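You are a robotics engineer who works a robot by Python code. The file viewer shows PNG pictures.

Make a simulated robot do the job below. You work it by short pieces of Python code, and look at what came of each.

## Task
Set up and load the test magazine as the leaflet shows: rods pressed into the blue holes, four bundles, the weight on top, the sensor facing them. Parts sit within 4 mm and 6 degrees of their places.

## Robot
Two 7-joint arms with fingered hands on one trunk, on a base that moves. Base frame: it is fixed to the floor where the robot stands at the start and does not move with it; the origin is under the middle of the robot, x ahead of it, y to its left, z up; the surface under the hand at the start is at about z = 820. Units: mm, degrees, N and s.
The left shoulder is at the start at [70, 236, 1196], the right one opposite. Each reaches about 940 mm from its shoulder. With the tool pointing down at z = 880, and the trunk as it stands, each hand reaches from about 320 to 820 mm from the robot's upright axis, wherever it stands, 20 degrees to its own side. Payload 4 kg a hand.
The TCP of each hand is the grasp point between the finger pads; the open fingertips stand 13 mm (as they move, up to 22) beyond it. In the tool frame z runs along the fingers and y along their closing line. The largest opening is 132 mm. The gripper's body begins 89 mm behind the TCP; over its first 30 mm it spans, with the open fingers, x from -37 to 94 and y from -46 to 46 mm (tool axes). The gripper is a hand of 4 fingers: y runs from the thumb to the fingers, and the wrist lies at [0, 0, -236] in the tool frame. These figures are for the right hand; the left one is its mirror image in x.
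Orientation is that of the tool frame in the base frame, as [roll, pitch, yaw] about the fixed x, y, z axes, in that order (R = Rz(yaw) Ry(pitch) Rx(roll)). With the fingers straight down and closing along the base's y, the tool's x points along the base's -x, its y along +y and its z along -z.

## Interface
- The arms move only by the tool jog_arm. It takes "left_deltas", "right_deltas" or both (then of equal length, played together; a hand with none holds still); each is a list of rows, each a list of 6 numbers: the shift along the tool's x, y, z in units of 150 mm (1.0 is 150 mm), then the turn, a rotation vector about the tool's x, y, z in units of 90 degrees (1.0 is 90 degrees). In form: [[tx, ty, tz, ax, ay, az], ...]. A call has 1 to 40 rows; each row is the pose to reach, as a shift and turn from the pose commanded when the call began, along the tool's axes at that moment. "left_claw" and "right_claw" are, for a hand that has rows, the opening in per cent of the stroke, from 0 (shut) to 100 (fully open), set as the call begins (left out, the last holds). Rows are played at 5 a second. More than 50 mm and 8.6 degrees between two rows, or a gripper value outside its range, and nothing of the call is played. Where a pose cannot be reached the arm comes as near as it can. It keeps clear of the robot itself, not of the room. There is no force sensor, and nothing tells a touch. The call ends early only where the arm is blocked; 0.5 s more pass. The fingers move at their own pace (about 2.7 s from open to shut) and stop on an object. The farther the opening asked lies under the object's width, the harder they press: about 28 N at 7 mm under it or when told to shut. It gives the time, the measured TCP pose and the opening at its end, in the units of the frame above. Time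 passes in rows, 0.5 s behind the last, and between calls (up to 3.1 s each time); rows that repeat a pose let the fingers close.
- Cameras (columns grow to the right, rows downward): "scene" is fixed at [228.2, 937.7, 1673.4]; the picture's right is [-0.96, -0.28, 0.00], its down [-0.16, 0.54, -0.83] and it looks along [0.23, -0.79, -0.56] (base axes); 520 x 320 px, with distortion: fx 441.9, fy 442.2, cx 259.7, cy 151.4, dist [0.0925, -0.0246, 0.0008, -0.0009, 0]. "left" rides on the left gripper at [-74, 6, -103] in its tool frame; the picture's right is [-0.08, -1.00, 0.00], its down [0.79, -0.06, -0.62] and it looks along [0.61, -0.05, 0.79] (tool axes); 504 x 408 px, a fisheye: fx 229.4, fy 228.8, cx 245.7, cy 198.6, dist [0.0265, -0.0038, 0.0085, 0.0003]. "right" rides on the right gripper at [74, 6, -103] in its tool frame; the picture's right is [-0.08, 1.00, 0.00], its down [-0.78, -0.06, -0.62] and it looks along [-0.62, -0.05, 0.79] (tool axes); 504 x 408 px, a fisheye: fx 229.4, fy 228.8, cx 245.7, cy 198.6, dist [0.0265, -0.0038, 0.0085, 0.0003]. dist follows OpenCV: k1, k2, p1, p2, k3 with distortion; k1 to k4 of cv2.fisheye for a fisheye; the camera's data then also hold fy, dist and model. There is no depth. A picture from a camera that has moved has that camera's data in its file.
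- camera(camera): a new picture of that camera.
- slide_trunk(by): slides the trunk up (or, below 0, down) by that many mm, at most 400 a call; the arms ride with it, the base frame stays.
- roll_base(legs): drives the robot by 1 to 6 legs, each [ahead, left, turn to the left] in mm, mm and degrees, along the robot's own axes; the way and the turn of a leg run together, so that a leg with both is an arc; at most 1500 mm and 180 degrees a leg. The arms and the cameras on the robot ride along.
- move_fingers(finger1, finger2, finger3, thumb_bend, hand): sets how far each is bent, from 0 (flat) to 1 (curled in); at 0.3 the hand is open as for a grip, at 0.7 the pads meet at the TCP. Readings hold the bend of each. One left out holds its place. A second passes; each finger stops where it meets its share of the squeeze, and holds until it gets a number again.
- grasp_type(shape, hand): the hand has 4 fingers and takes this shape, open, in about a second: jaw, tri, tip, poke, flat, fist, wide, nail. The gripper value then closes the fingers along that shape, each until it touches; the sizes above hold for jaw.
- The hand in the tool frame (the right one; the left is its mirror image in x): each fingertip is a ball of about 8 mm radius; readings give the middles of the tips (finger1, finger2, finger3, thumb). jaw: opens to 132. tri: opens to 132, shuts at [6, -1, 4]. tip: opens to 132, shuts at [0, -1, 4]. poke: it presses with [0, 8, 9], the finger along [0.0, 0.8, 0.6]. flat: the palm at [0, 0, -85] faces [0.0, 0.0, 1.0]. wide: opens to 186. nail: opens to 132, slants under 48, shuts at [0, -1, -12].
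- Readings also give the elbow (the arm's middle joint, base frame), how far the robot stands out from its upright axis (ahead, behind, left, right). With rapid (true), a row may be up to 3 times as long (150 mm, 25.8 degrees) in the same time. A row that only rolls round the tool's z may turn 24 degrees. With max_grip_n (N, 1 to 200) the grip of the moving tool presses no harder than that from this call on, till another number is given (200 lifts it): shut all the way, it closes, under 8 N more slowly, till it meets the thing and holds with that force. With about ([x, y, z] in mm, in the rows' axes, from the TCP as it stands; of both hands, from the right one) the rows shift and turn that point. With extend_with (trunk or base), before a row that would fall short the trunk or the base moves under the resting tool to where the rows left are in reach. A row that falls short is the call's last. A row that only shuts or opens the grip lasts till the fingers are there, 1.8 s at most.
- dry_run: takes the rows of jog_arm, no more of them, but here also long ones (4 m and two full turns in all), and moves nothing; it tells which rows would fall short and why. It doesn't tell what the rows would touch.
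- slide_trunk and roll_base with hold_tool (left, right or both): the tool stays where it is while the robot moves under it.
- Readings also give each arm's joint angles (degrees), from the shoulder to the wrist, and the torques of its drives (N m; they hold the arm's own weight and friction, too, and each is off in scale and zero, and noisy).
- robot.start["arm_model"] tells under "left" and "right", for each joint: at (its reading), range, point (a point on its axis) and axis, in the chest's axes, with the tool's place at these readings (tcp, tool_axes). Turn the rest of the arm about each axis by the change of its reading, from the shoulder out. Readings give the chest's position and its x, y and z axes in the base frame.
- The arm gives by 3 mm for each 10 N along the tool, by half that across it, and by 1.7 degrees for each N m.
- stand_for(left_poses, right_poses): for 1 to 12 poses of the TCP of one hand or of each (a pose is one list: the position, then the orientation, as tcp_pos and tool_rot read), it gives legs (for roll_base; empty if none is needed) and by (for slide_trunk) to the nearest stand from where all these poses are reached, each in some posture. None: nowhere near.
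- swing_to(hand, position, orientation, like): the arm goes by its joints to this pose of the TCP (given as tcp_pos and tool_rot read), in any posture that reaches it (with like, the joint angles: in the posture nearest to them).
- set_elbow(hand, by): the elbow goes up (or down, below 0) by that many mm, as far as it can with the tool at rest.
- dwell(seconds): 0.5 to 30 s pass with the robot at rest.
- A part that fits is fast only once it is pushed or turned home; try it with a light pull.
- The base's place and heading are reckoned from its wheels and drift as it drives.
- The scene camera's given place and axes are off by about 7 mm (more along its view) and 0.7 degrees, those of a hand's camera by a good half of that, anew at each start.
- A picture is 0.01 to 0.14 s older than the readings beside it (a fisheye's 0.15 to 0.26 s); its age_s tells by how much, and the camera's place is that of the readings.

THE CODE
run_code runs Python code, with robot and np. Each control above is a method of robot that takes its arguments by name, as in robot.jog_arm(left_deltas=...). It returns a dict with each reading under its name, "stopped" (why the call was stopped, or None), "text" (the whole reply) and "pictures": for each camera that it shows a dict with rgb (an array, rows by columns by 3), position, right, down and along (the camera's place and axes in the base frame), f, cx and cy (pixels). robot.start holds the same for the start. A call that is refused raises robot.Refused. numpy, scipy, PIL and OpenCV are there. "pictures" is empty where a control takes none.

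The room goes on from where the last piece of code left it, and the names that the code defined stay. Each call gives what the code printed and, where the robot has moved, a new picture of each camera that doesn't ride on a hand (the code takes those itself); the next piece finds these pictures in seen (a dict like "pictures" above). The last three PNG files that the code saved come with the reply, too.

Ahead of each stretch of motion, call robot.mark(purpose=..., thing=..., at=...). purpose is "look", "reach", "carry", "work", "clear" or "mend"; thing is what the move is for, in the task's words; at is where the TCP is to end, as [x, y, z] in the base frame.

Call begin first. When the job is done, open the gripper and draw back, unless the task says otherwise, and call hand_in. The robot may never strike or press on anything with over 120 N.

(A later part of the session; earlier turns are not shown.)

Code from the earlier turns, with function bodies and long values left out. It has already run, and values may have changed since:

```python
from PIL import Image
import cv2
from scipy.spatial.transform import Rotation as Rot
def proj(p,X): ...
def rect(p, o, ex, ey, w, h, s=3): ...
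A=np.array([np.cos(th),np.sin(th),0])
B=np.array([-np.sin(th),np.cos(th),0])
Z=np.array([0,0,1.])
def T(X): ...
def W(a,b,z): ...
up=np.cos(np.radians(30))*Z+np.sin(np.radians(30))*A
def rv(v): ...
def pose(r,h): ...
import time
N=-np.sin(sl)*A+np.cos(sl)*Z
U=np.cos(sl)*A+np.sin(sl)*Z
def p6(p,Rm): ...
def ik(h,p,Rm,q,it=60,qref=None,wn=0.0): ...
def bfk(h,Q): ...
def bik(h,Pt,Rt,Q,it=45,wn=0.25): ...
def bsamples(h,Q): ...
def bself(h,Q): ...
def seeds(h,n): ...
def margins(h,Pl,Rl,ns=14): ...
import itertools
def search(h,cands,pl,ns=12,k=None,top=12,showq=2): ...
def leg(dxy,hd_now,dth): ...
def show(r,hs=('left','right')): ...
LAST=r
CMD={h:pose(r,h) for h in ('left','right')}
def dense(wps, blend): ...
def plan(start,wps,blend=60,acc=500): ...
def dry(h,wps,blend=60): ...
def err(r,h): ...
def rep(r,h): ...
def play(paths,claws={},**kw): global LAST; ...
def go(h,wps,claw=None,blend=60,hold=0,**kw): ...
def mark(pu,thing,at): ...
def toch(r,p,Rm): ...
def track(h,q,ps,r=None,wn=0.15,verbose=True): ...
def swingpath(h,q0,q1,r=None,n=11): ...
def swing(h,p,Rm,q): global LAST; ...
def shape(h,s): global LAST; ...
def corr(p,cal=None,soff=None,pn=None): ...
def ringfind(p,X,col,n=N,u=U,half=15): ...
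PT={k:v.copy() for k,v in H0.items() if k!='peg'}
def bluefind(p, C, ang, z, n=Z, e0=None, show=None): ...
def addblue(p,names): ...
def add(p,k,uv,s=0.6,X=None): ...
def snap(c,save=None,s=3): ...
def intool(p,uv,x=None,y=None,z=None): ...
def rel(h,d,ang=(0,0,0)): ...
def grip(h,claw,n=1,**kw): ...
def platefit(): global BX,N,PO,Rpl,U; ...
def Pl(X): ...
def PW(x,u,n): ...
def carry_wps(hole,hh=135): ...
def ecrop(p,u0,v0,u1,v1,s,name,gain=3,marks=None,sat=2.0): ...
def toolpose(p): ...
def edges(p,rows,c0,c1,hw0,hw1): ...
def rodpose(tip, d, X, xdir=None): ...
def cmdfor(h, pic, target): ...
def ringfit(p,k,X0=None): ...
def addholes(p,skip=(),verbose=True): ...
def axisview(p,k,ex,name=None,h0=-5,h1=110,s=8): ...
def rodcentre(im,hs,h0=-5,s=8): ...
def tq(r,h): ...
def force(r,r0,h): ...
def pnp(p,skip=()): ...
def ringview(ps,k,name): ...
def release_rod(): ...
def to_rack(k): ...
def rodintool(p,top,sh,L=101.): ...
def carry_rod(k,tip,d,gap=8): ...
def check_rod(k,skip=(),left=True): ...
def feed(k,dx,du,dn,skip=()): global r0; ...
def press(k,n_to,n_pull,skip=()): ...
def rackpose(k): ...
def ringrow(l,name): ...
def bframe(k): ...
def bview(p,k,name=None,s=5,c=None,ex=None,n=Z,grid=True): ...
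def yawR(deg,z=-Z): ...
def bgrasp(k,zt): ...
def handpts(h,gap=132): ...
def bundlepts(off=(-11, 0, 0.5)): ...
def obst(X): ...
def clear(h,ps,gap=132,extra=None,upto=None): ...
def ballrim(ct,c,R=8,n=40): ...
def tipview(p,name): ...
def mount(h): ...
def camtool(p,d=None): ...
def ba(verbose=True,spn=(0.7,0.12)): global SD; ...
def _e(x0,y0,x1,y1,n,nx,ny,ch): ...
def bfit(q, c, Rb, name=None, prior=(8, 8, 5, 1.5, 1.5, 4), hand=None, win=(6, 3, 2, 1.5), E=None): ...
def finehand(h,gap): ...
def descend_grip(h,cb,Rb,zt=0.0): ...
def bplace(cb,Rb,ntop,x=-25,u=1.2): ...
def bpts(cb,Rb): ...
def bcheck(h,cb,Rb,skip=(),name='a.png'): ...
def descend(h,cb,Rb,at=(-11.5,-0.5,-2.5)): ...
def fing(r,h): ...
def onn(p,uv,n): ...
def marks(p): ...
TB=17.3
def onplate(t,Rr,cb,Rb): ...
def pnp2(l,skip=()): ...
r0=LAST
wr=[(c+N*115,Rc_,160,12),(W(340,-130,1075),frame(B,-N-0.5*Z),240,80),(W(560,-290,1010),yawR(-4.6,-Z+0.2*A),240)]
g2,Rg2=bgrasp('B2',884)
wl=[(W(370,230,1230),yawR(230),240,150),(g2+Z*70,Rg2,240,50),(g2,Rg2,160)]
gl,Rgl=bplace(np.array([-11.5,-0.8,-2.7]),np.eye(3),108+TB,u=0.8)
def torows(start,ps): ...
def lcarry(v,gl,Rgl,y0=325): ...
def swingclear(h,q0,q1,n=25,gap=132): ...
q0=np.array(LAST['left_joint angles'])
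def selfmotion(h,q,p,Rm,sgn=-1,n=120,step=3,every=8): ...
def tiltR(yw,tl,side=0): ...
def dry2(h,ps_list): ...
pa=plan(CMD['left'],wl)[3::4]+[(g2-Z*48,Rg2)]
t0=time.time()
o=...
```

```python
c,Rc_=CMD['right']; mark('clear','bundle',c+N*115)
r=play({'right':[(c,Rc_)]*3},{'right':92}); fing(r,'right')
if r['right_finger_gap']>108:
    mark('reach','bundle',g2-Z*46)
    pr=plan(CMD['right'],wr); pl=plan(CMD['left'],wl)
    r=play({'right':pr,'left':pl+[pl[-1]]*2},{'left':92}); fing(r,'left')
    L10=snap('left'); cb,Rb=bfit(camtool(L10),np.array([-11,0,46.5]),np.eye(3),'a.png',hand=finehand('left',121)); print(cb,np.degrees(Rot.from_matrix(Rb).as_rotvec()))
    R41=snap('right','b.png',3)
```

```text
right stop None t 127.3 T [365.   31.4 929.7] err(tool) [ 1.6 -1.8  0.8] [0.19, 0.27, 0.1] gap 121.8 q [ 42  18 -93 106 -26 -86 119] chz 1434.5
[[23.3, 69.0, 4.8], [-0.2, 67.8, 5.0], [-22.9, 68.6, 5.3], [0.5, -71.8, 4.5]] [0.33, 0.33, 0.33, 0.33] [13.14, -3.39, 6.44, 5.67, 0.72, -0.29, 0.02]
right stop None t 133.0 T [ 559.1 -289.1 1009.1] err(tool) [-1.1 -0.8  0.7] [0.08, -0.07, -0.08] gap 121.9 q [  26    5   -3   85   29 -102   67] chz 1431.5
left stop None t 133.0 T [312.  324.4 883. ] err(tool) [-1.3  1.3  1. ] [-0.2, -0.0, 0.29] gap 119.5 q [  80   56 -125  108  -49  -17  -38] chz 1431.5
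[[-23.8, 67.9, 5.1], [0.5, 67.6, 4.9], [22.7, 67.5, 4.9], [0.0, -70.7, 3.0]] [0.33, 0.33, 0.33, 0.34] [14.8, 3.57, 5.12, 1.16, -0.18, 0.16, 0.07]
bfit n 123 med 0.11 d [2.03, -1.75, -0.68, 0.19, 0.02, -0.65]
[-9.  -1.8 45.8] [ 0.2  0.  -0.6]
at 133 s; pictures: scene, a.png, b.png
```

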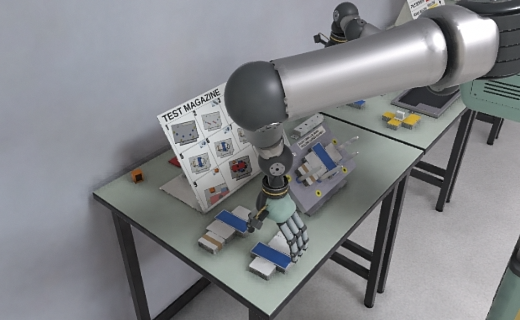

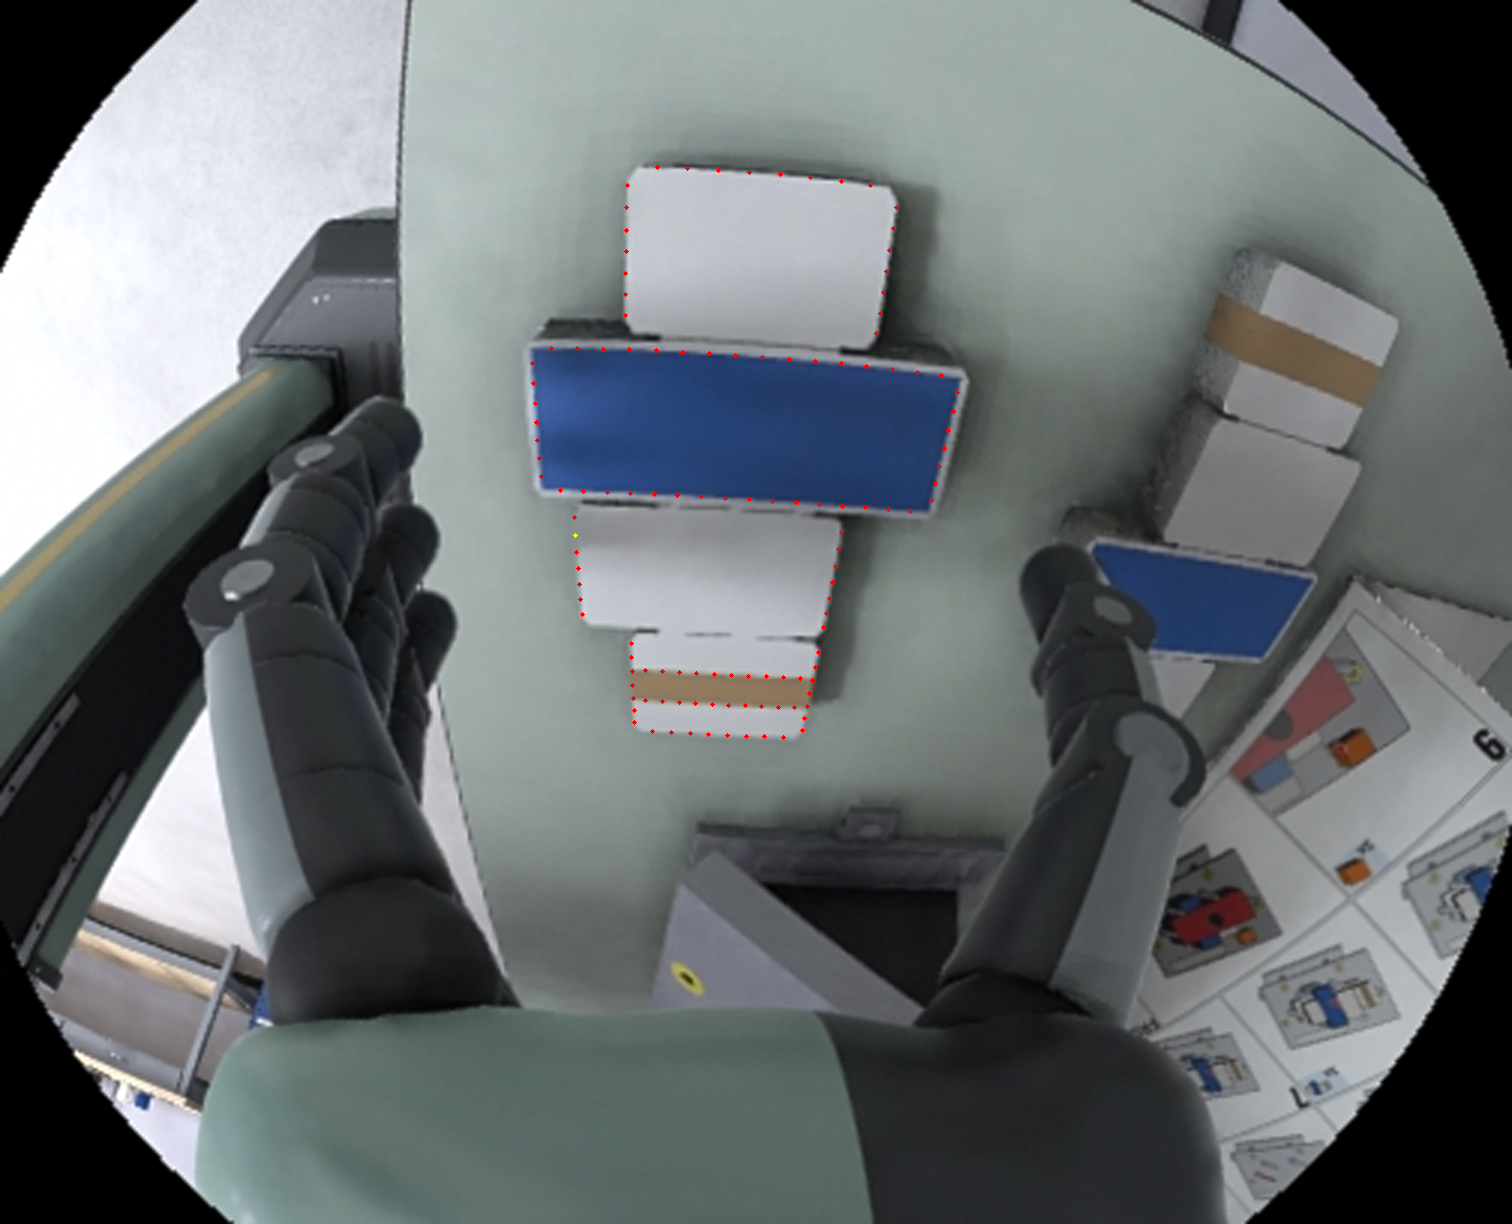

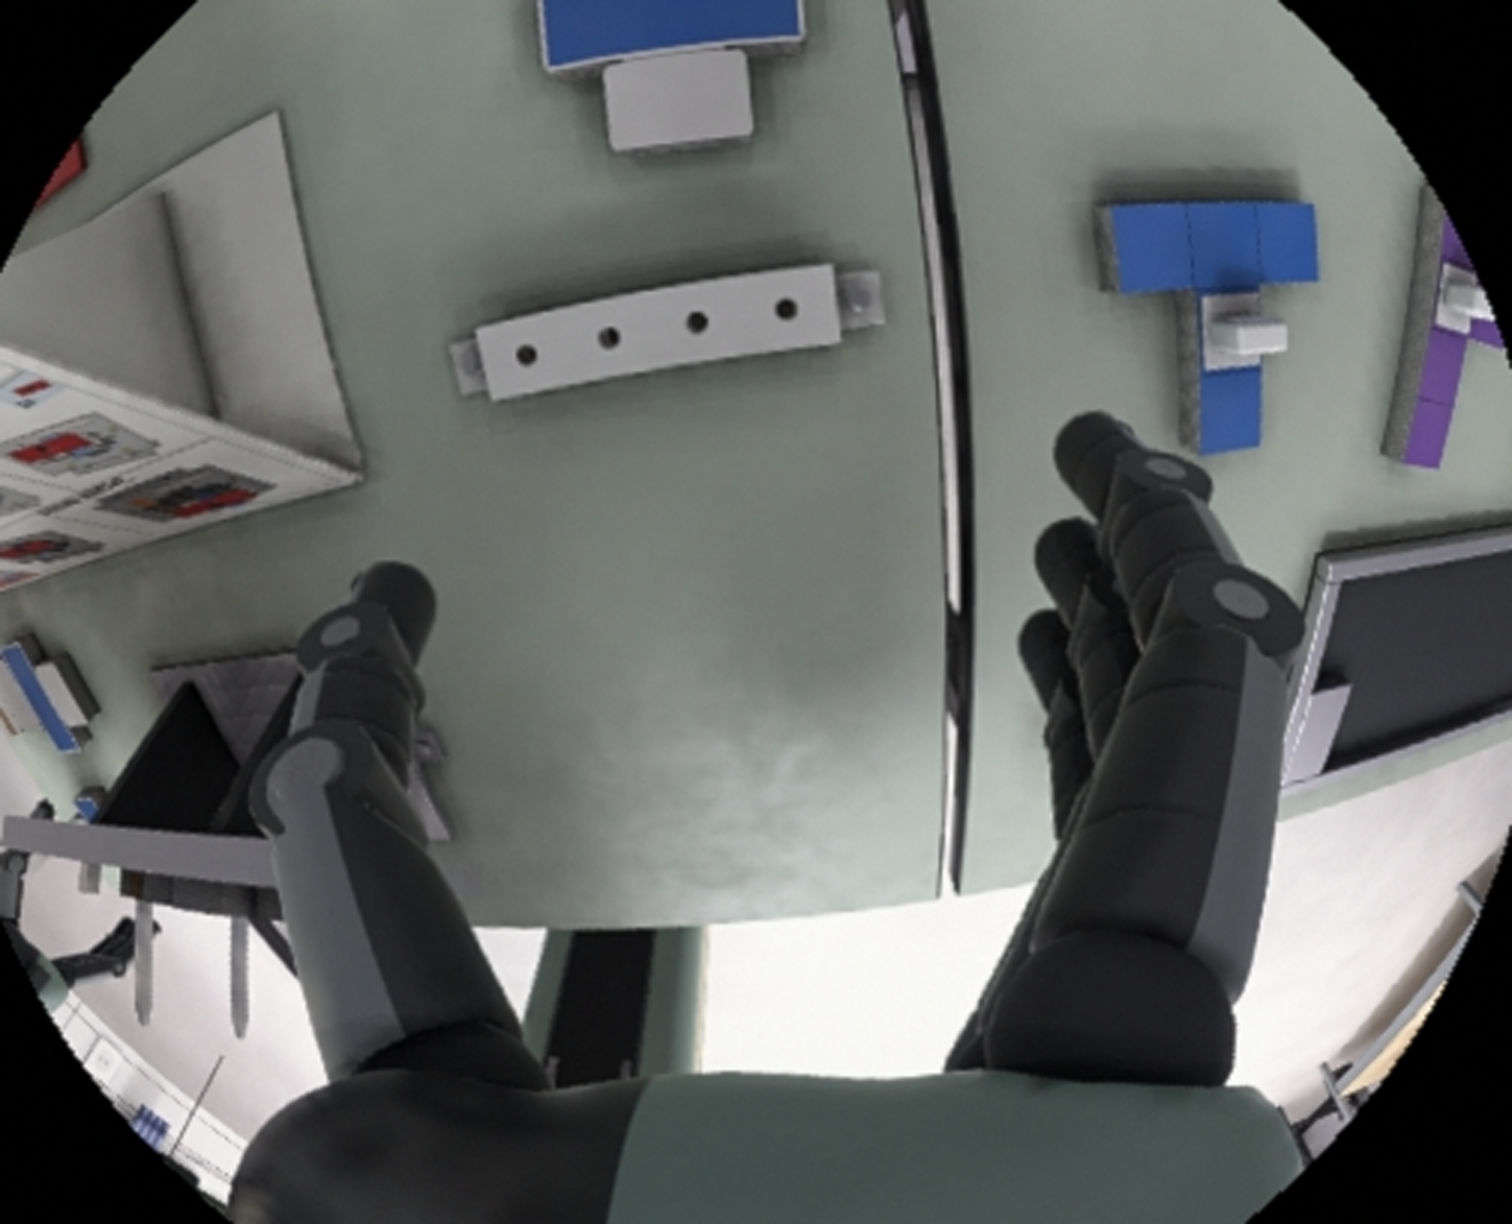

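```python
addblue(L10,['B2']); 
r=descend('left',cb,Rb,(-11.5,0,-2.5))
r=grip('left',0,n=8,max_grip_n=12); fing(r,'left')
L11=snap('left'); cb,Rb=bfit(camtool(L11),np.array([-11.5,-0.5,-2.5]),np.eye(3),'a.png',hand=finehand('left',100),win=(4,2,1.5)); print(cb,np.degrees(Rot.from_matrix(Rb).as_rotvec()))
gl,Rgl=bplace(cb,Rb,108+TB,u=0.8); c,Rc_=CMD['left']
V={}
for i,((a1,b1,z1,y1,t1),(a2,b2,z2,t2)) in enumerate([((400,330,990,370,25),(430,170,1075,45)),((420,330,1020,390,50),(450,200,1080,60)),((400,330,990,370,40),(400,130,1060,60))]):
    V[i]=[(c+Z*35,Rc_,110,20),(W(a1,b1,z1),tiltR(y1,t1)),(W(a2,b2,z2),tiltR(440,t2)),(gl+N*18+U*15+BX*15,Rgl,240,25),(gl,Rgl,110)]
    pb=plan(CMD['left'],V[i]); print(len(pb),dry2('left',pb+[(gl-N*90,Rgl)]))
```

```text
53 B2 [313.7 333.9 838. ] 37.5 98.5 0.99
left stop None t 134.1 T [315.3 321.9 835.1] err(tool) [-1.   0.2  0.6] [-0.4, -0.0, 0.23] gap 119.5 q [  72   52 -122   99  -45  -17  -41] chz 1433.1
left stop None t 136.7 T [315.1 321.4 835.2] err(tool) [-0.5  0.4  0.5] [-0.5, 0.1, -0.17] gap 92.0 q [  72   52 -122   99  -45  -17  -41] chz 1433.1
[[-22.8, 56.0, 4.8], [-0.4, 56.3, 5.1], [23.6, 46.7, 4.7], [-0.4, -60.1, 3.0]] [0.41, 0.41, 0.47, 0.41] [14.75, 4.51, 4.85, 1.66, -0.16, 0.28, 0.04]
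bfit n 118 med 0.11 d [0.09, -1.28, -0.08, 0.57, 0.04, 0.99]
[-11.4  -1.8  -2.6] [0.6 0.  1. ]
30 every row is in reach
32 left hand would fall short: row 29, 30, 31, 32 (row 29: the arm would meet the robot's body; short by 32.0 mm and 3.0 degrees; another posture of the arm reaches the last pose; with extend_with the robot looks for a place from which the rows are in reach)
31 left hand would fall short: row 27, 28, 29, 30, 31 (row 27: the arm would meet the robot's body; short by 6.0 mm and 1.0 degrees; another posture of the arm reaches the last pose; with extend_with the robot looks for a place from which the rows are in reach)
at 137 s; pictures: scene, a.png
```

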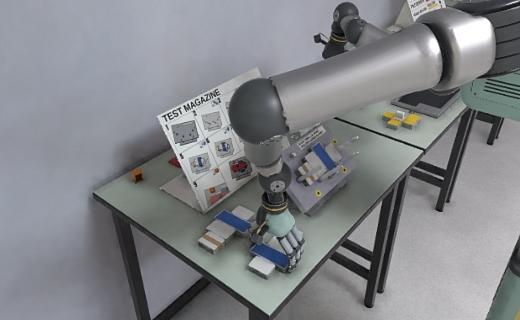

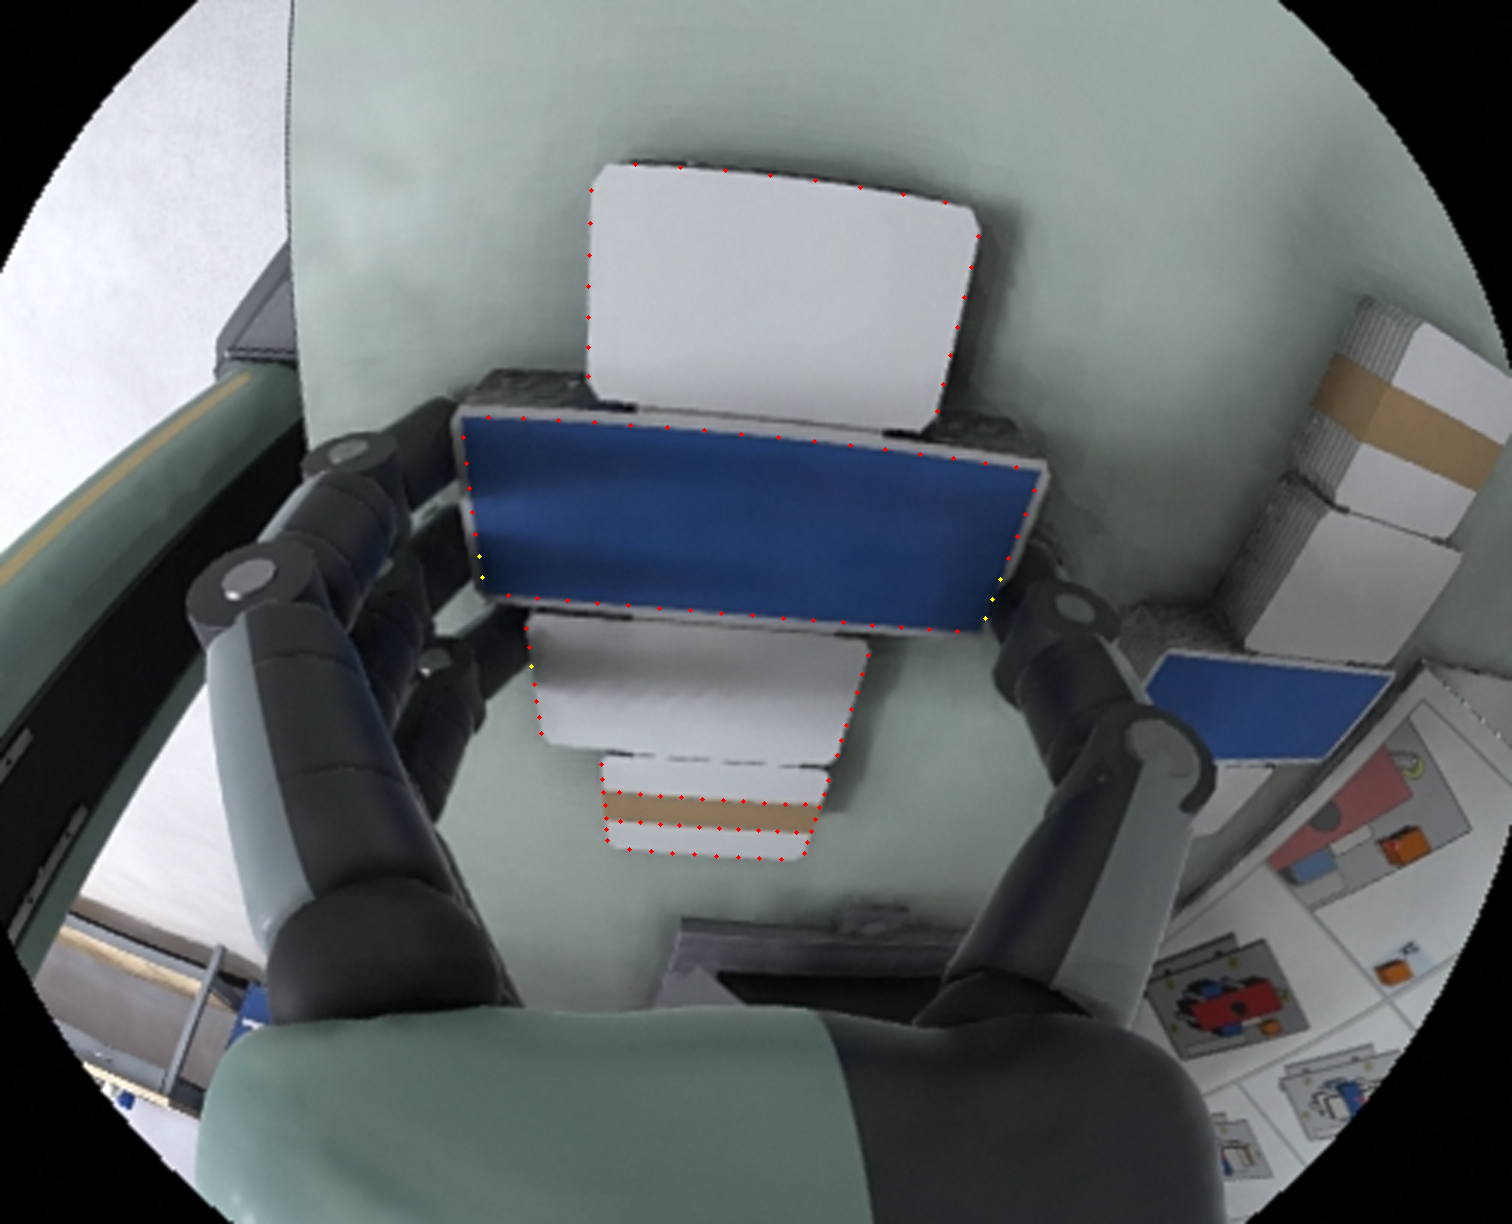

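```python
pb=plan(CMD['left'],V[0]); o=clear('left',pb[3:-3],100,bpts(cb,Rb))
def bcheck(h,cb,Rb,skip=('bA','bB','bC','bD')):
    p=snap(h); pnp2(p,skip); cb2,Rb2=bfit(camtool(p),cb,Rb,'a.png',hand=finehand(h,100),win=(1.75,1.25)); print('in hand',cb2,np.degrees(Rot.from_matrix(Rb2).as_rotvec()))
    print('pic',onplate(*toolpose(p),cb2,Rb2)); print('cmd',onplate(*CMD[h],cb2,Rb2)); print('read',onplate(*pose(LAST,h),cb2,Rb2))
    im=np.array(Image.open('a.png')); q=corr(p)
    for k in ('bA','bB','bC','bD'):
        u=(proj(q,PT[k]+N*101)+0.5)*3; cv2.circle(im,(int(u[0]),int(u[1])),3,(0,255,0),-1)
    Image.fromarray(im).save('a.png'); return p,cb2,Rb2
if min(v[0] for v in o['load'].values())>18:
    mark('carry','bundle',gl-N*90)
    r=go('left',V[0],hold=2); fing(r,'left')
    L12,cb2,Rb2=bcheck('left',cb,Rb)
```

```text
24 {'hand': {'plate': (49, 14), 'rods': (17, 23), 'leaf': (185, 0), 'table': (49, 0), 'wall': (405, 19)}, 'load': {'plate': (36, 0), 'rods': (20, 23), 'leaf': (154, 7), 'table': (48, 0), 'wall': (388, 13)}}
left stop None t 145.2 T [ 295.8   29.9 1015. ] err(tool) [ 0.3 -1.6 -1.4] [-0.06, -0.13, 0.15] gap 91.7 q [  11   20  -56  129  -67 -105  124] chz 1435.6
[[-22.8, 56.0, 4.8], [-0.1, 55.5, 5.0], [22.8, 45.9, 5.6], [-0.4, -60.1, 3.0]] [0.41, 0.41, 0.47, 0.41] [7.81, -0.3, 2.12, 7.01, 0.45, -0.29, -0.01]
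56 left ['yD r9.2 n63 e0.02']
pn [0.47, 0.08, 0.1, -0.01, 0.02, 0.02]
bfit n 109 med 0.12 d [0.02, -0.1, 0.38, 0.12, -0.37, -0.02]
in hand [-11.4  -1.9  -2.2] [ 0.7 -0.3  1. ]
pic (array([-25.1,  -0.4, 124.7]), [0.11, -0.46, 0.16])
cmd (array([-25. ,   0.7, 124.9]), [0.12, -0.37, -0.02])
read (array([-24.7,  -0.9, 126.4]), [0.06, -0.49, 0.13])
at 145 s; pictures: scene, a.png
```

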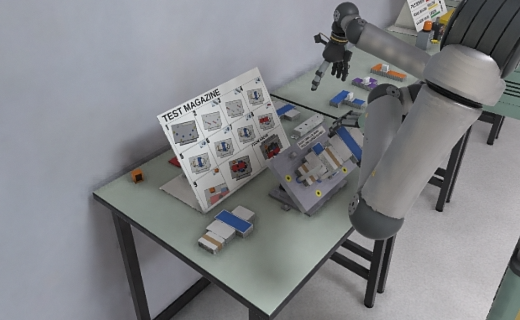

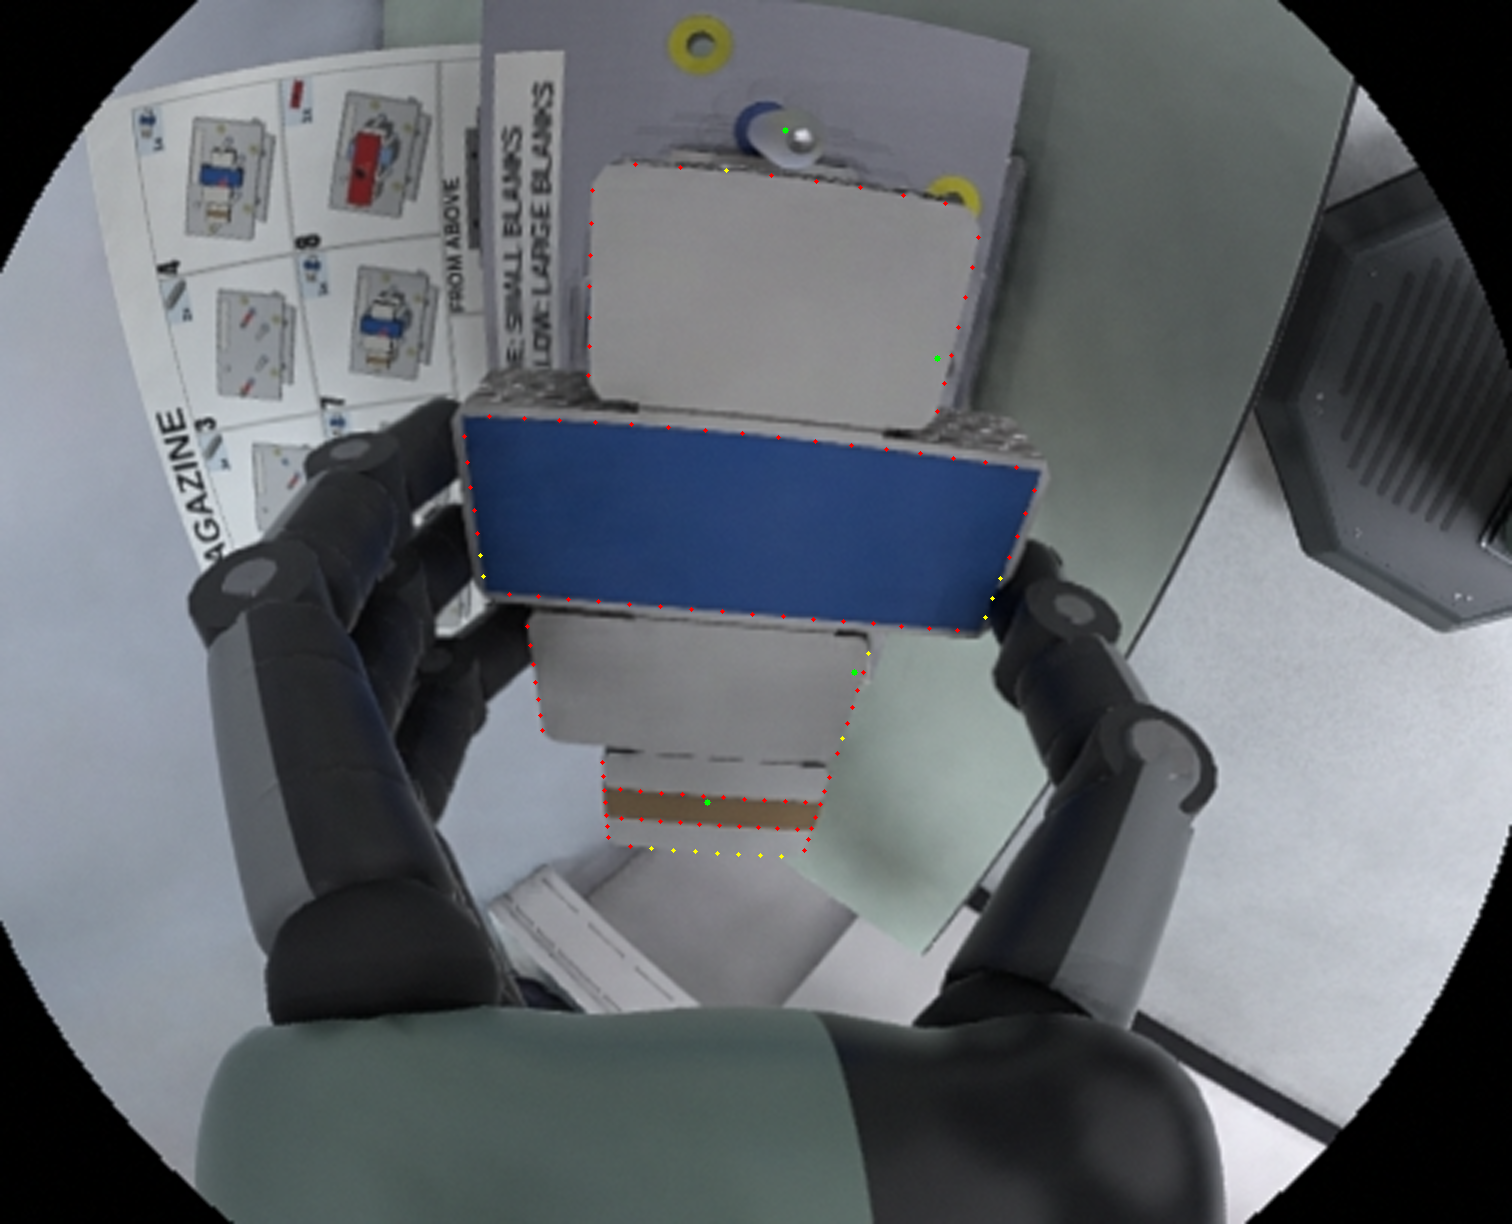

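```python
def bdown(h,cb,Rb,ntop,dx=0,du=0,du2=-0.6):
    global r0
    r0=LAST; c,Rc_=CMD[h]; d=onplate(c,Rc_,cb,Rb)[0][2]-ntop; c=c+BX*dx+U*du
    w_=[(c-N*28,Rc_,45,5)]+([(c-N*(d-15),Rc_,80,5)] if d>55 else [])+[(c-N*d+U*du2,Rc_,35)]
    r=go(h,w_,hold=1); print('F',force(r,r0,h)); fing(r,h); return bcheck(h,cb,Rb)
cb,Rb=cb2,Rb2
L13,cb2,Rb2=bdown('left',cb,Rb,36.3,du=0.7)
```

```text
left stop None t 148.1 T [352.8  30.8 946.8] err(tool) [ 1.4 -1.8 -1.2] [-0.06, -0.13, 0.15] gap 91.7 q [ 41  24 -86 113 -61 -87 148] chz 1434.6
F [ 0.5  8.3 -4.8]
[[-22.8, 56.0, 4.8], [-0.1, 55.5, 5.0], [22.8, 45.9, 5.6], [0.4, -59.8, 3.8]] [0.41, 0.41, 0.47, 0.41] [14.17, 1.4, 5.2, 5.73, 0.44, -0.61, 0.09]
57 left ['yB r9.3 n72 e0.19', 'yC r9.2 n72 e0.03']
pn [0.45, -0.4, -2.45, 0.01, 0.03, 0.03]
bfit n 105 med 0.13 d [-0.09, -0.01, 0.32, -0.26, 0.44, -0.02]
in hand [-11.5  -1.9  -1.9] [0.4 0.1 1. ]
pic (array([-25.4,   0. ,  35.8]), [-0.09, 0.01, 0.18])
cmd (array([-25.1,   0.8,  36. ]), [-0.14, 0.08, -0.03])
read (array([-23.6,  -1.1,  37.2]), [-0.21, -0.05, 0.12])
at 148 s; pictures: scene, a.png
```

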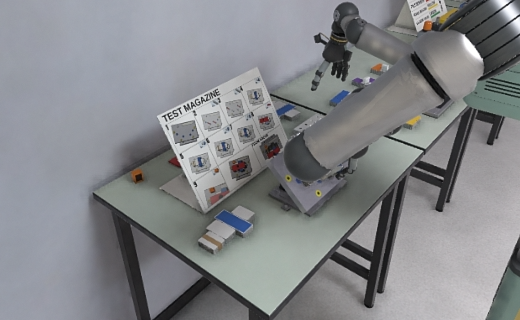

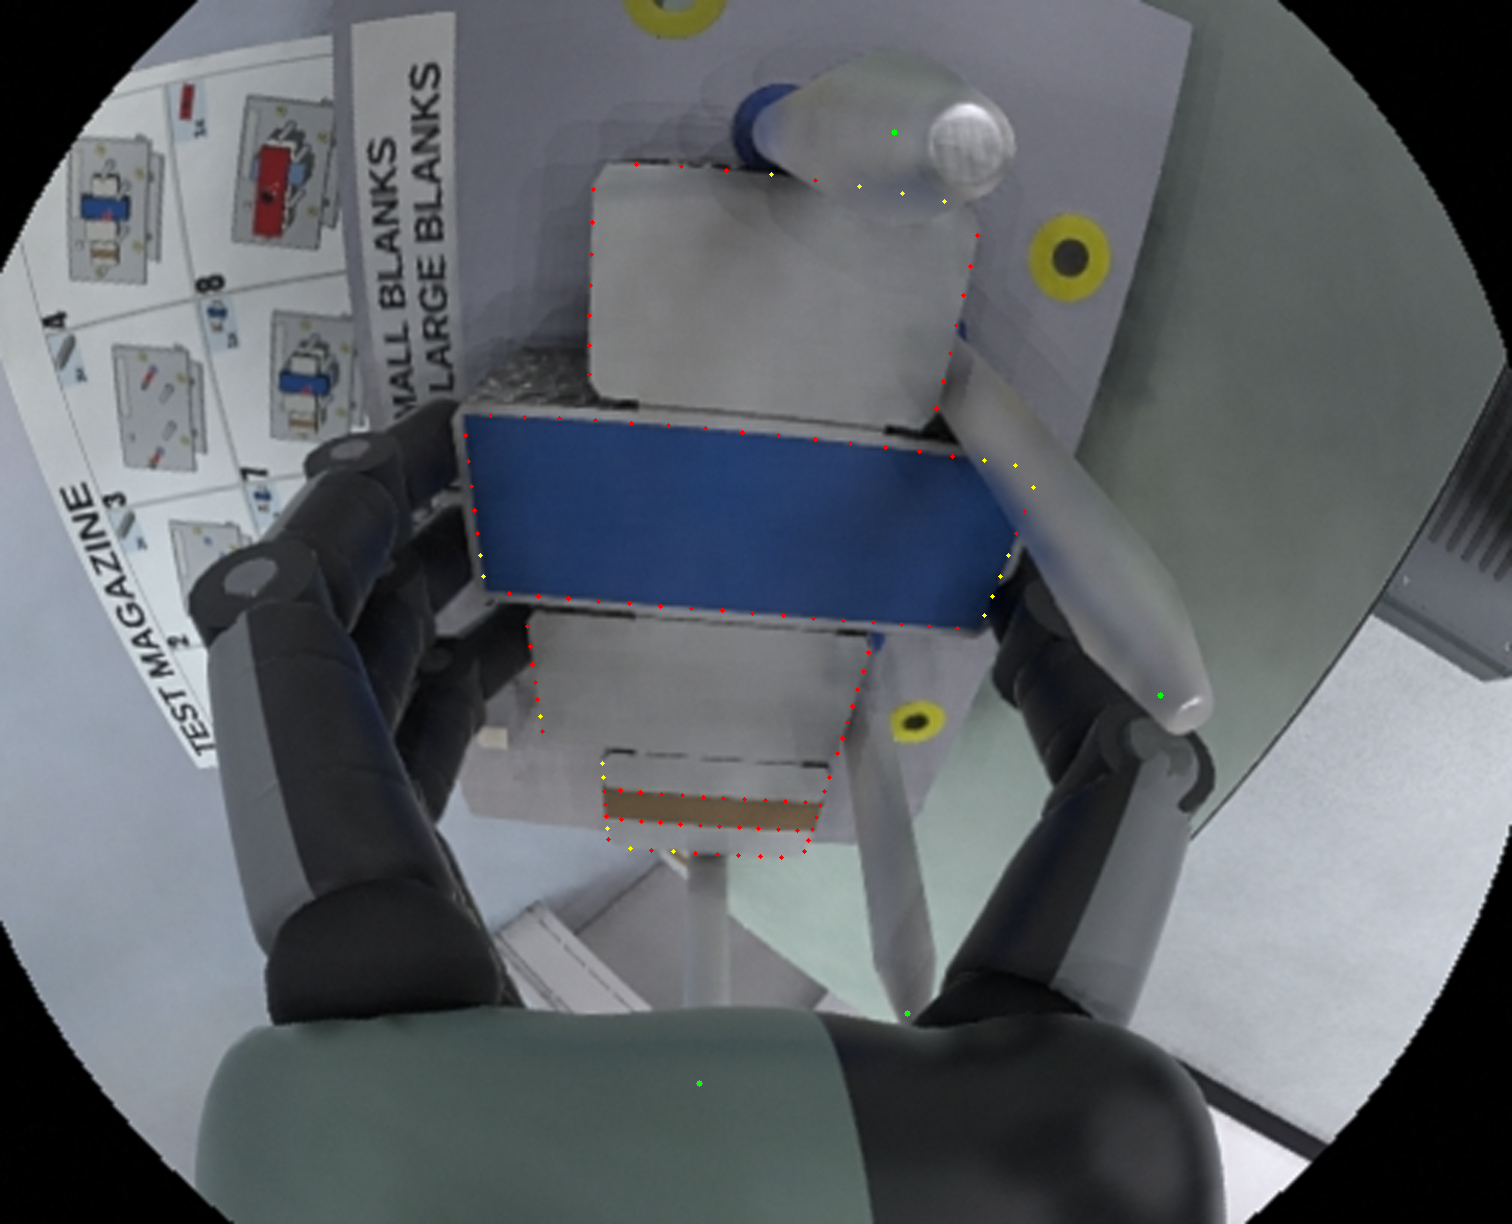

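```python
c,Rc_=CMD['left']; g1,Rg1=bgrasp('B1',884)
w=[(c+N*98,Rc_,160,12),(W(340,170,1065),tiltR(90,35),240,70),(W(440,300,990),tiltR(92,12),240,70),(g1,Rg1,200)]
ps=plan(CMD['left'],w); o=clear('left',ps[4:],122); t=dry2('left',ps+[(g1-Z*48,Rg1)]); print(t)
if 'every' in t:
    mark('clear','bundle',c+N*98)
    r=play({'left':[(c,Rc_)]*3},{'left':92}); fing(r,'left')
    if r['left_finger_gap']>108:
        mark('reach','bundle',g1-Z*48)
        r=go('left',w,hold=2)
        L14=snap('left'); cb,Rb=bfit(camtool(L14),np.array([-11,0,46.5]),np.eye(3),'a.png',hand=finehand('left',121)); print(cb,np.degrees(Rot.from_matrix(Rb).as_rotvec()))
```

```text
12 {'hand': {'plate': (38, 10), 'rods': (19, 0), 'leaf': (45, 11), 'table': (49, 11), 'wall': (343, 11)}}
every row is in reach
left stop None t 150.1 T [352.8  30.9 946.9] err(tool) [ 1.5 -1.8 -1.3] [0.04, -0.12, 0.29] gap 121.7 q [ 41  24 -86 113 -61 -87 148] chz 1434.6
[[-23.1, 69.8, 4.8], [-0.2, 68.9, 5.5], [23.4, 67.8, 6.5], [0.2, -70.6, 3.5]] [0.33, 0.33, 0.33, 0.33] [13.35, 1.11, 5.21, 5.45, 0.3, -0.52, 0.06]
left stop None t 154.1 T [465.6 315.1 885.1] err(tool) [ 0.9 -1.6 -1.1] [0.3, -0.1, -0.01] gap 121.7 q [ 15   1  12  82 -12 -97   1] chz 1434.1
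bfit n 124 med 0.13 d [-0.06, 1.76, 0.45, -0.32, 0.1, 0.05]
[-11.1   1.8  46.9] [-0.3  0.1  0. ]
at 154 s; pictures: scene, a.png
```

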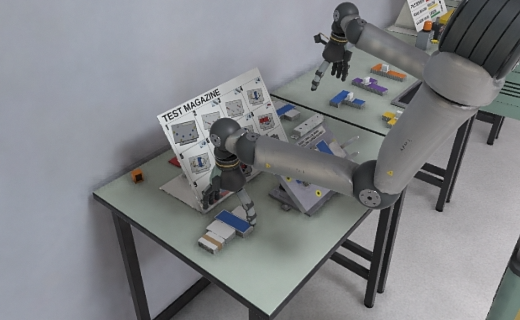

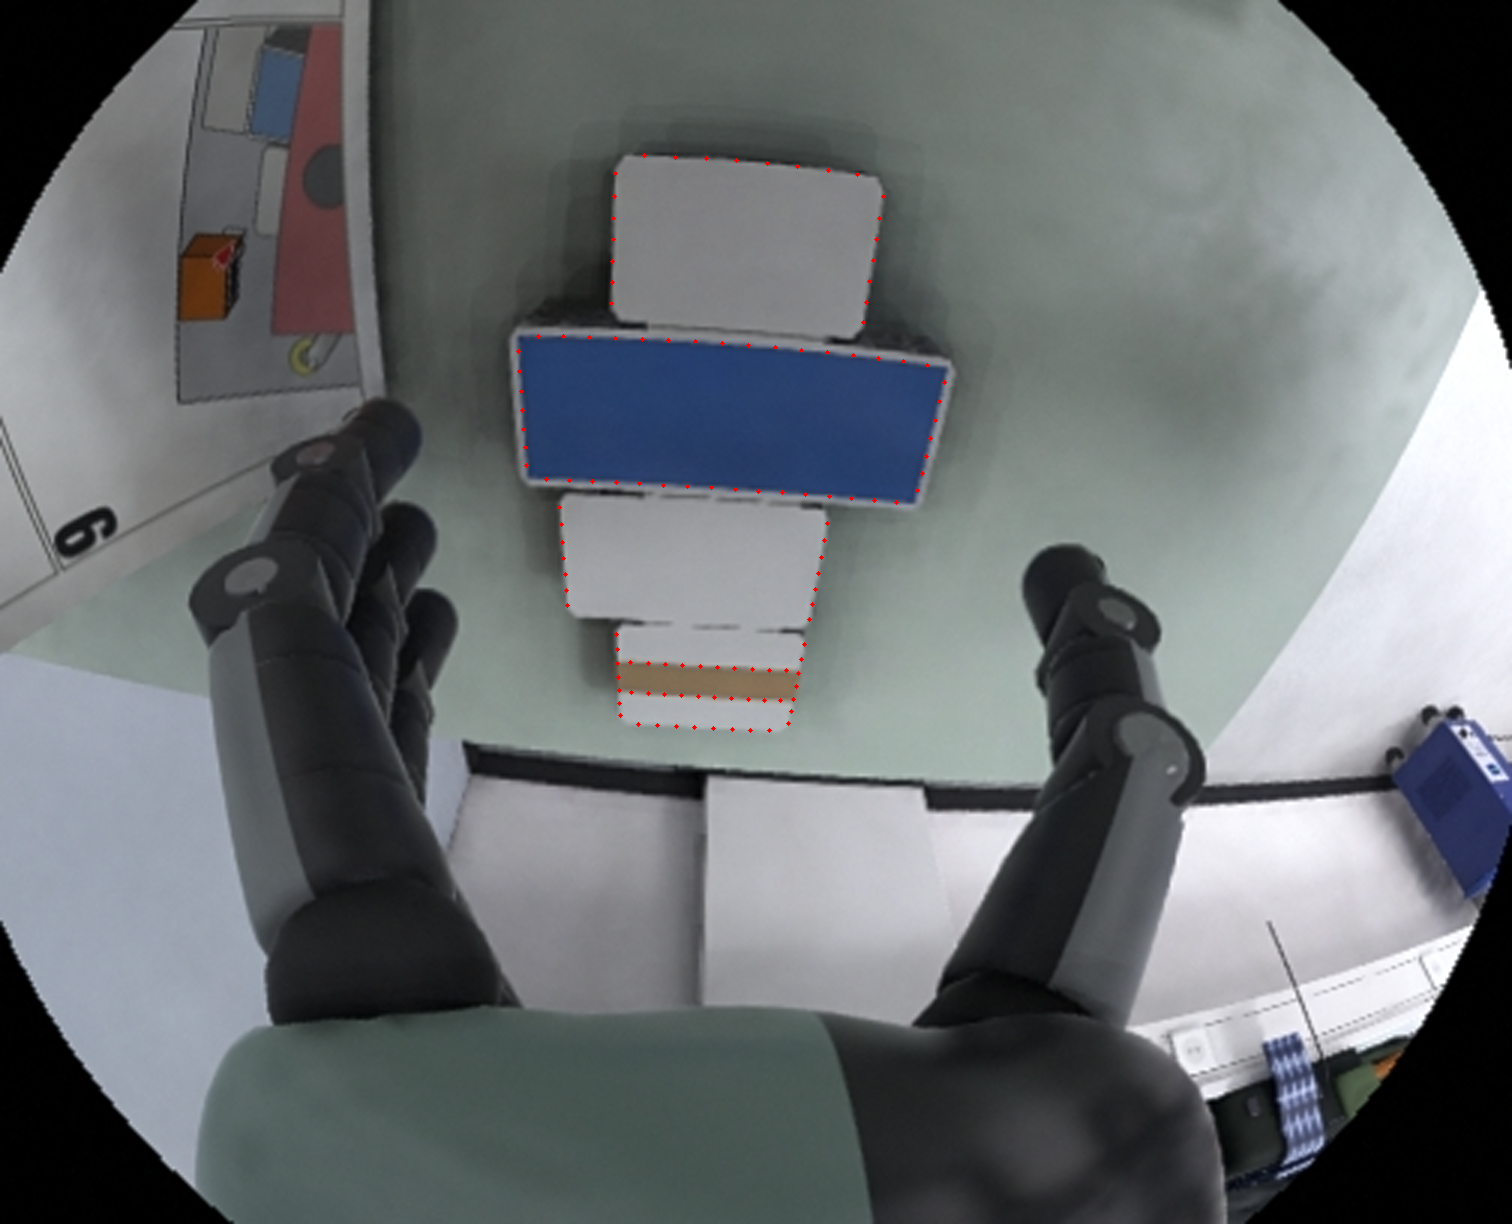

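```python
addblue(L14,['B1'])
r=descend('left',cb,Rb,(-11.5,0,-2.5))
r=grip('left',0,n=8,max_grip_n=12); fing(r,'left')
L15=snap('left'); cb,Rb=bfit(camtool(L15),np.array([-11.5,-1,-2.5]),np.eye(3),'a.png',hand=finehand('left',100),win=(4,2,1.5)); print(cb,np.degrees(Rot.from_matrix(Rb).as_rotvec()))
gl,Rgl=bplace(cb,Rb,108+TB,u=1.2); c,Rc_=CMD['left']
w=[(c+Z*40,Rc_,110,20),(W(435,300,1000),tiltR(92,15),240,70),(W(350,160,1070),tiltR(90,38),240,60),(gl+N*18+U*10+BX*15,Rgl,240,25),(gl,Rgl,110)]
pb=plan(CMD['left'],w); o=clear('left',pb[2:-3],100,bpts(cb,Rb)); print(dry2('left',pb+[(gl-N*72,Rgl)]))
q=corr(L14); Image.fromarray(rect(q,W(563,335,820)+up*110,-B,-up,135,115,8)).save('b.png')
```

```text
58 B1 [469.3 304.  838. ] 37.6 99.5 0.99
left stop None t 155.2 T [468.5 315.2 834.2] err(tool) [ 0.4 -0.5  0.4] [0.3, -0.1, -0.05] gap 121.7 q [ 15   3  11  73 -11 -89   2] chz 1434.1
left stop None t 158.0 T [468.  315.2 834.5] err(tool) [ 0.5 -0.9  0.1] [0.1, -0.1, -0.05] gap 93.8 q [ 15   3  11  73 -11 -89   2] chz 1434.1
[[-23.0, 57.2, 6.0], [0.8, 57.5, 4.5], [23.1, 47.5, 4.8], [0.4, -60.3, 4.1]] [0.4, 0.4, 0.46, 0.41] [15.05, 4.28, -0.92, 8.07, -0.09, 0.19, 0.04]
bfit n 116 med 0.11 d [-0.72, -0.02, -0.44, 0.12, 0.14, 0.08]
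[-12.2  -1.   -2.9] [0.1 0.1 0.1]
11 {'hand': {'plate': (36, 0), 'rods': (22, 8), 'leaf': (57, 0), 'table': (49, 0), 'wall': (351, 0)}, 'load': {'plate': (28, 4), 'rods': (20, 8), 'leaf': (68, 0), 'table': (51, 0), 'wall': (371, 0)}}
every row is in reach
at 158 s; pictures: scene, a.png, b.png
```

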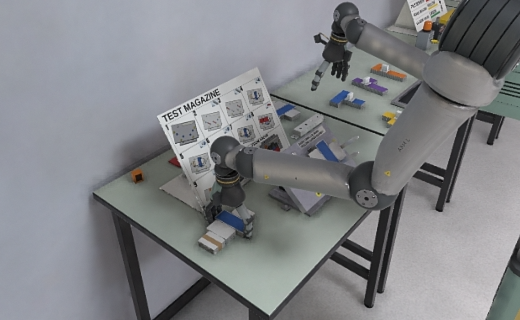

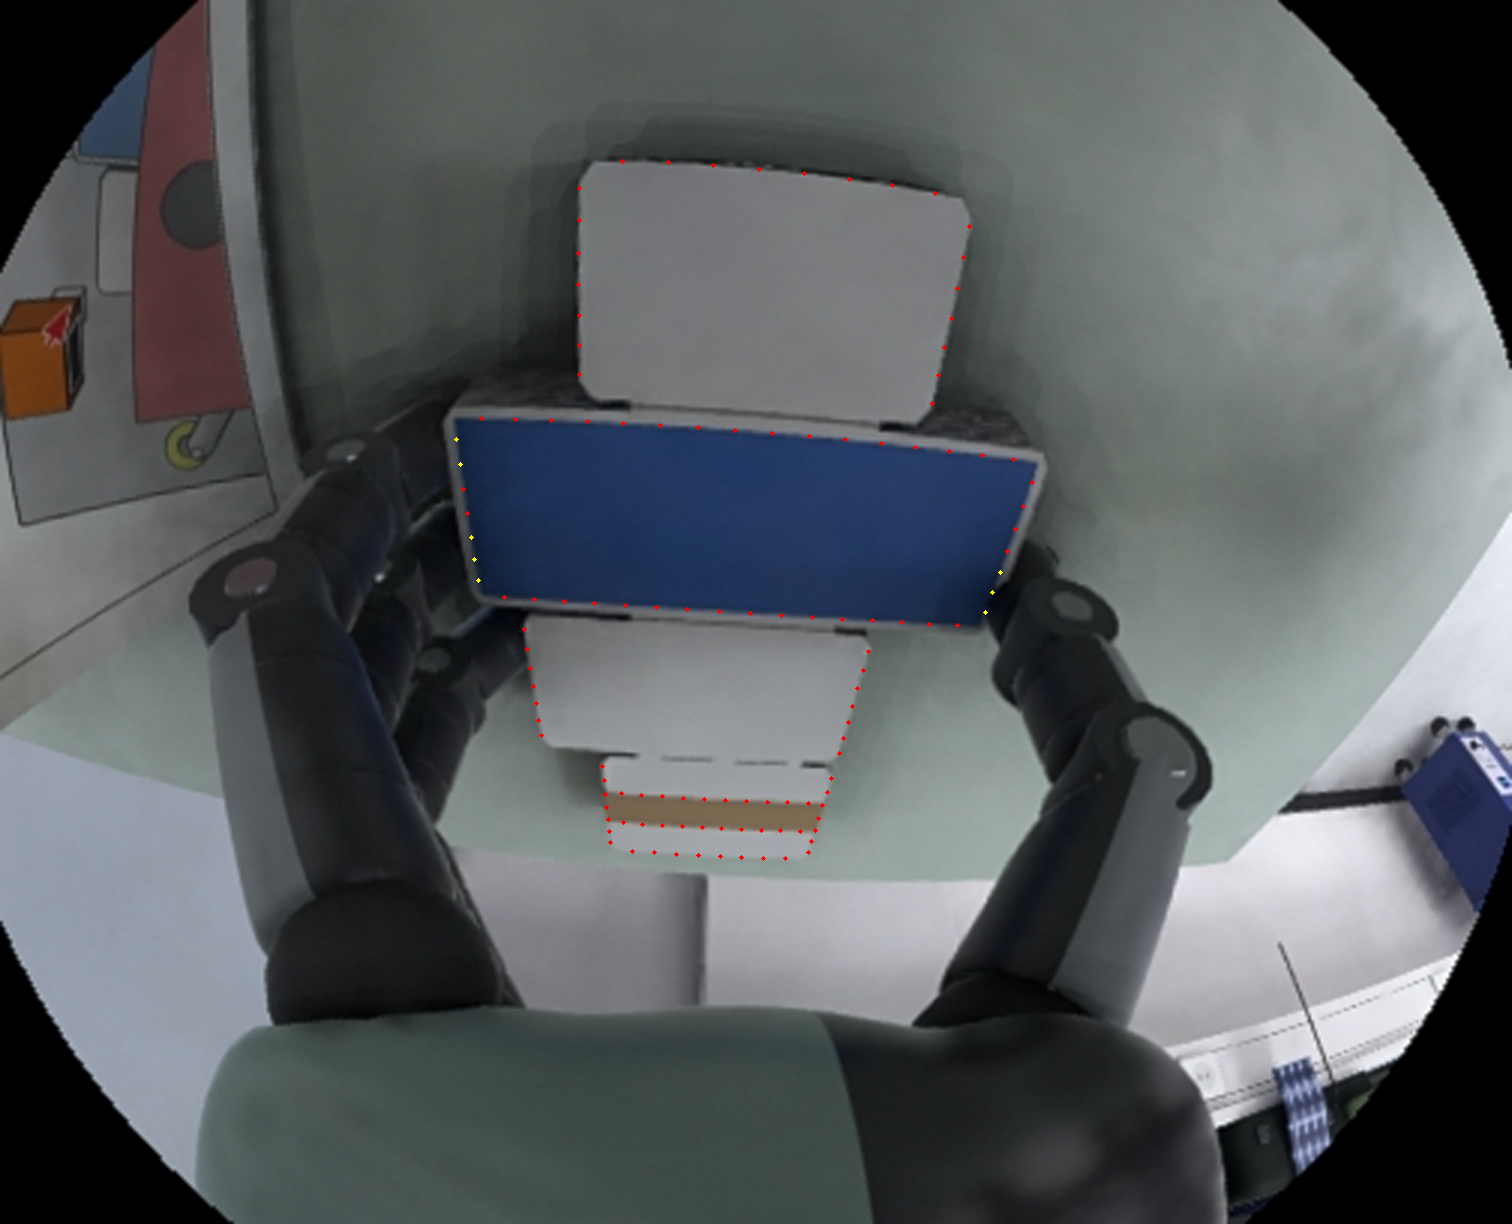

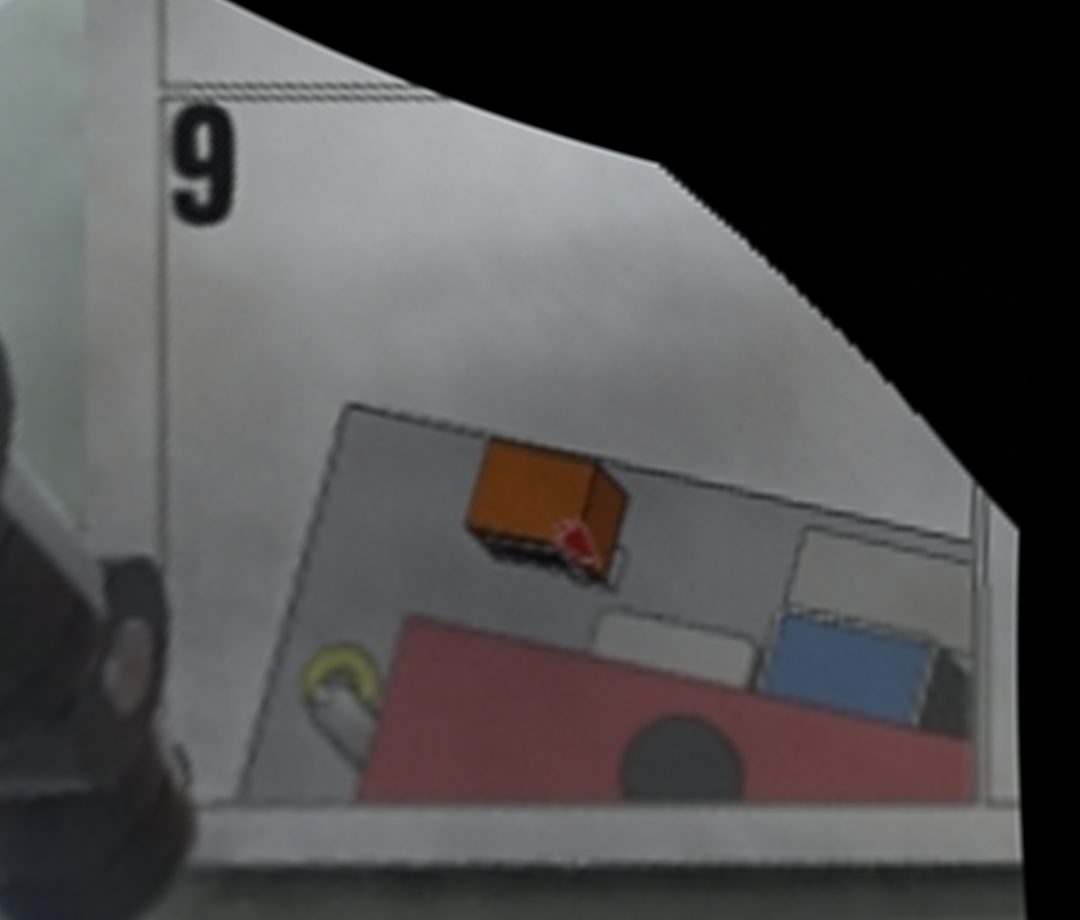

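```python
mark('carry','bundle',gl-N*72)
r=go('left',w,hold=2); fing(r,'left')
L16,cb,Rb=bcheck('left',cb,Rb)
```

```text
left stop None t 161.8 T [ 296.2   30.6 1014.8] err(tool) [ 0.2 -1.3 -1.4] [0.08, 0.18, 0.07] gap 91.7 q [  16   24  -63  129  -54 -103  119] chz 1435.9
[[-22.6, 55.9, 5.3], [0.2, 56.2, 4.9], [23.5, 46.2, 5.6], [0.4, -60.3, 4.1]] [0.41, 0.41, 0.47, 0.41] [8.48, 1.24, 3.14, 7.57, 0.52, -0.3, 0.0]
60 left ['yD r9.2 n58 e0.03']
pn [0.78, -0.6, -0.55, 0.05, 0.03, 0.03]
bfit n 105 med 0.11 d [-0.15, -0.46, -0.04, -0.04, -0.81, 0.0]
in hand [-12.4  -1.5  -3. ] [ 0.1 -0.7  0.1]
pic (array([-24.8,   0.8, 124.6]), [0.06, -0.71, -0.08])
cmd (array([-25.1,   0.7, 125.3]), [-0.04, -0.81, 0.0])
read (array([-25. ,  -0.5, 126.7]), [0.05, -0.63, 0.07])
at 162 s; pictures: scene, a.png
```

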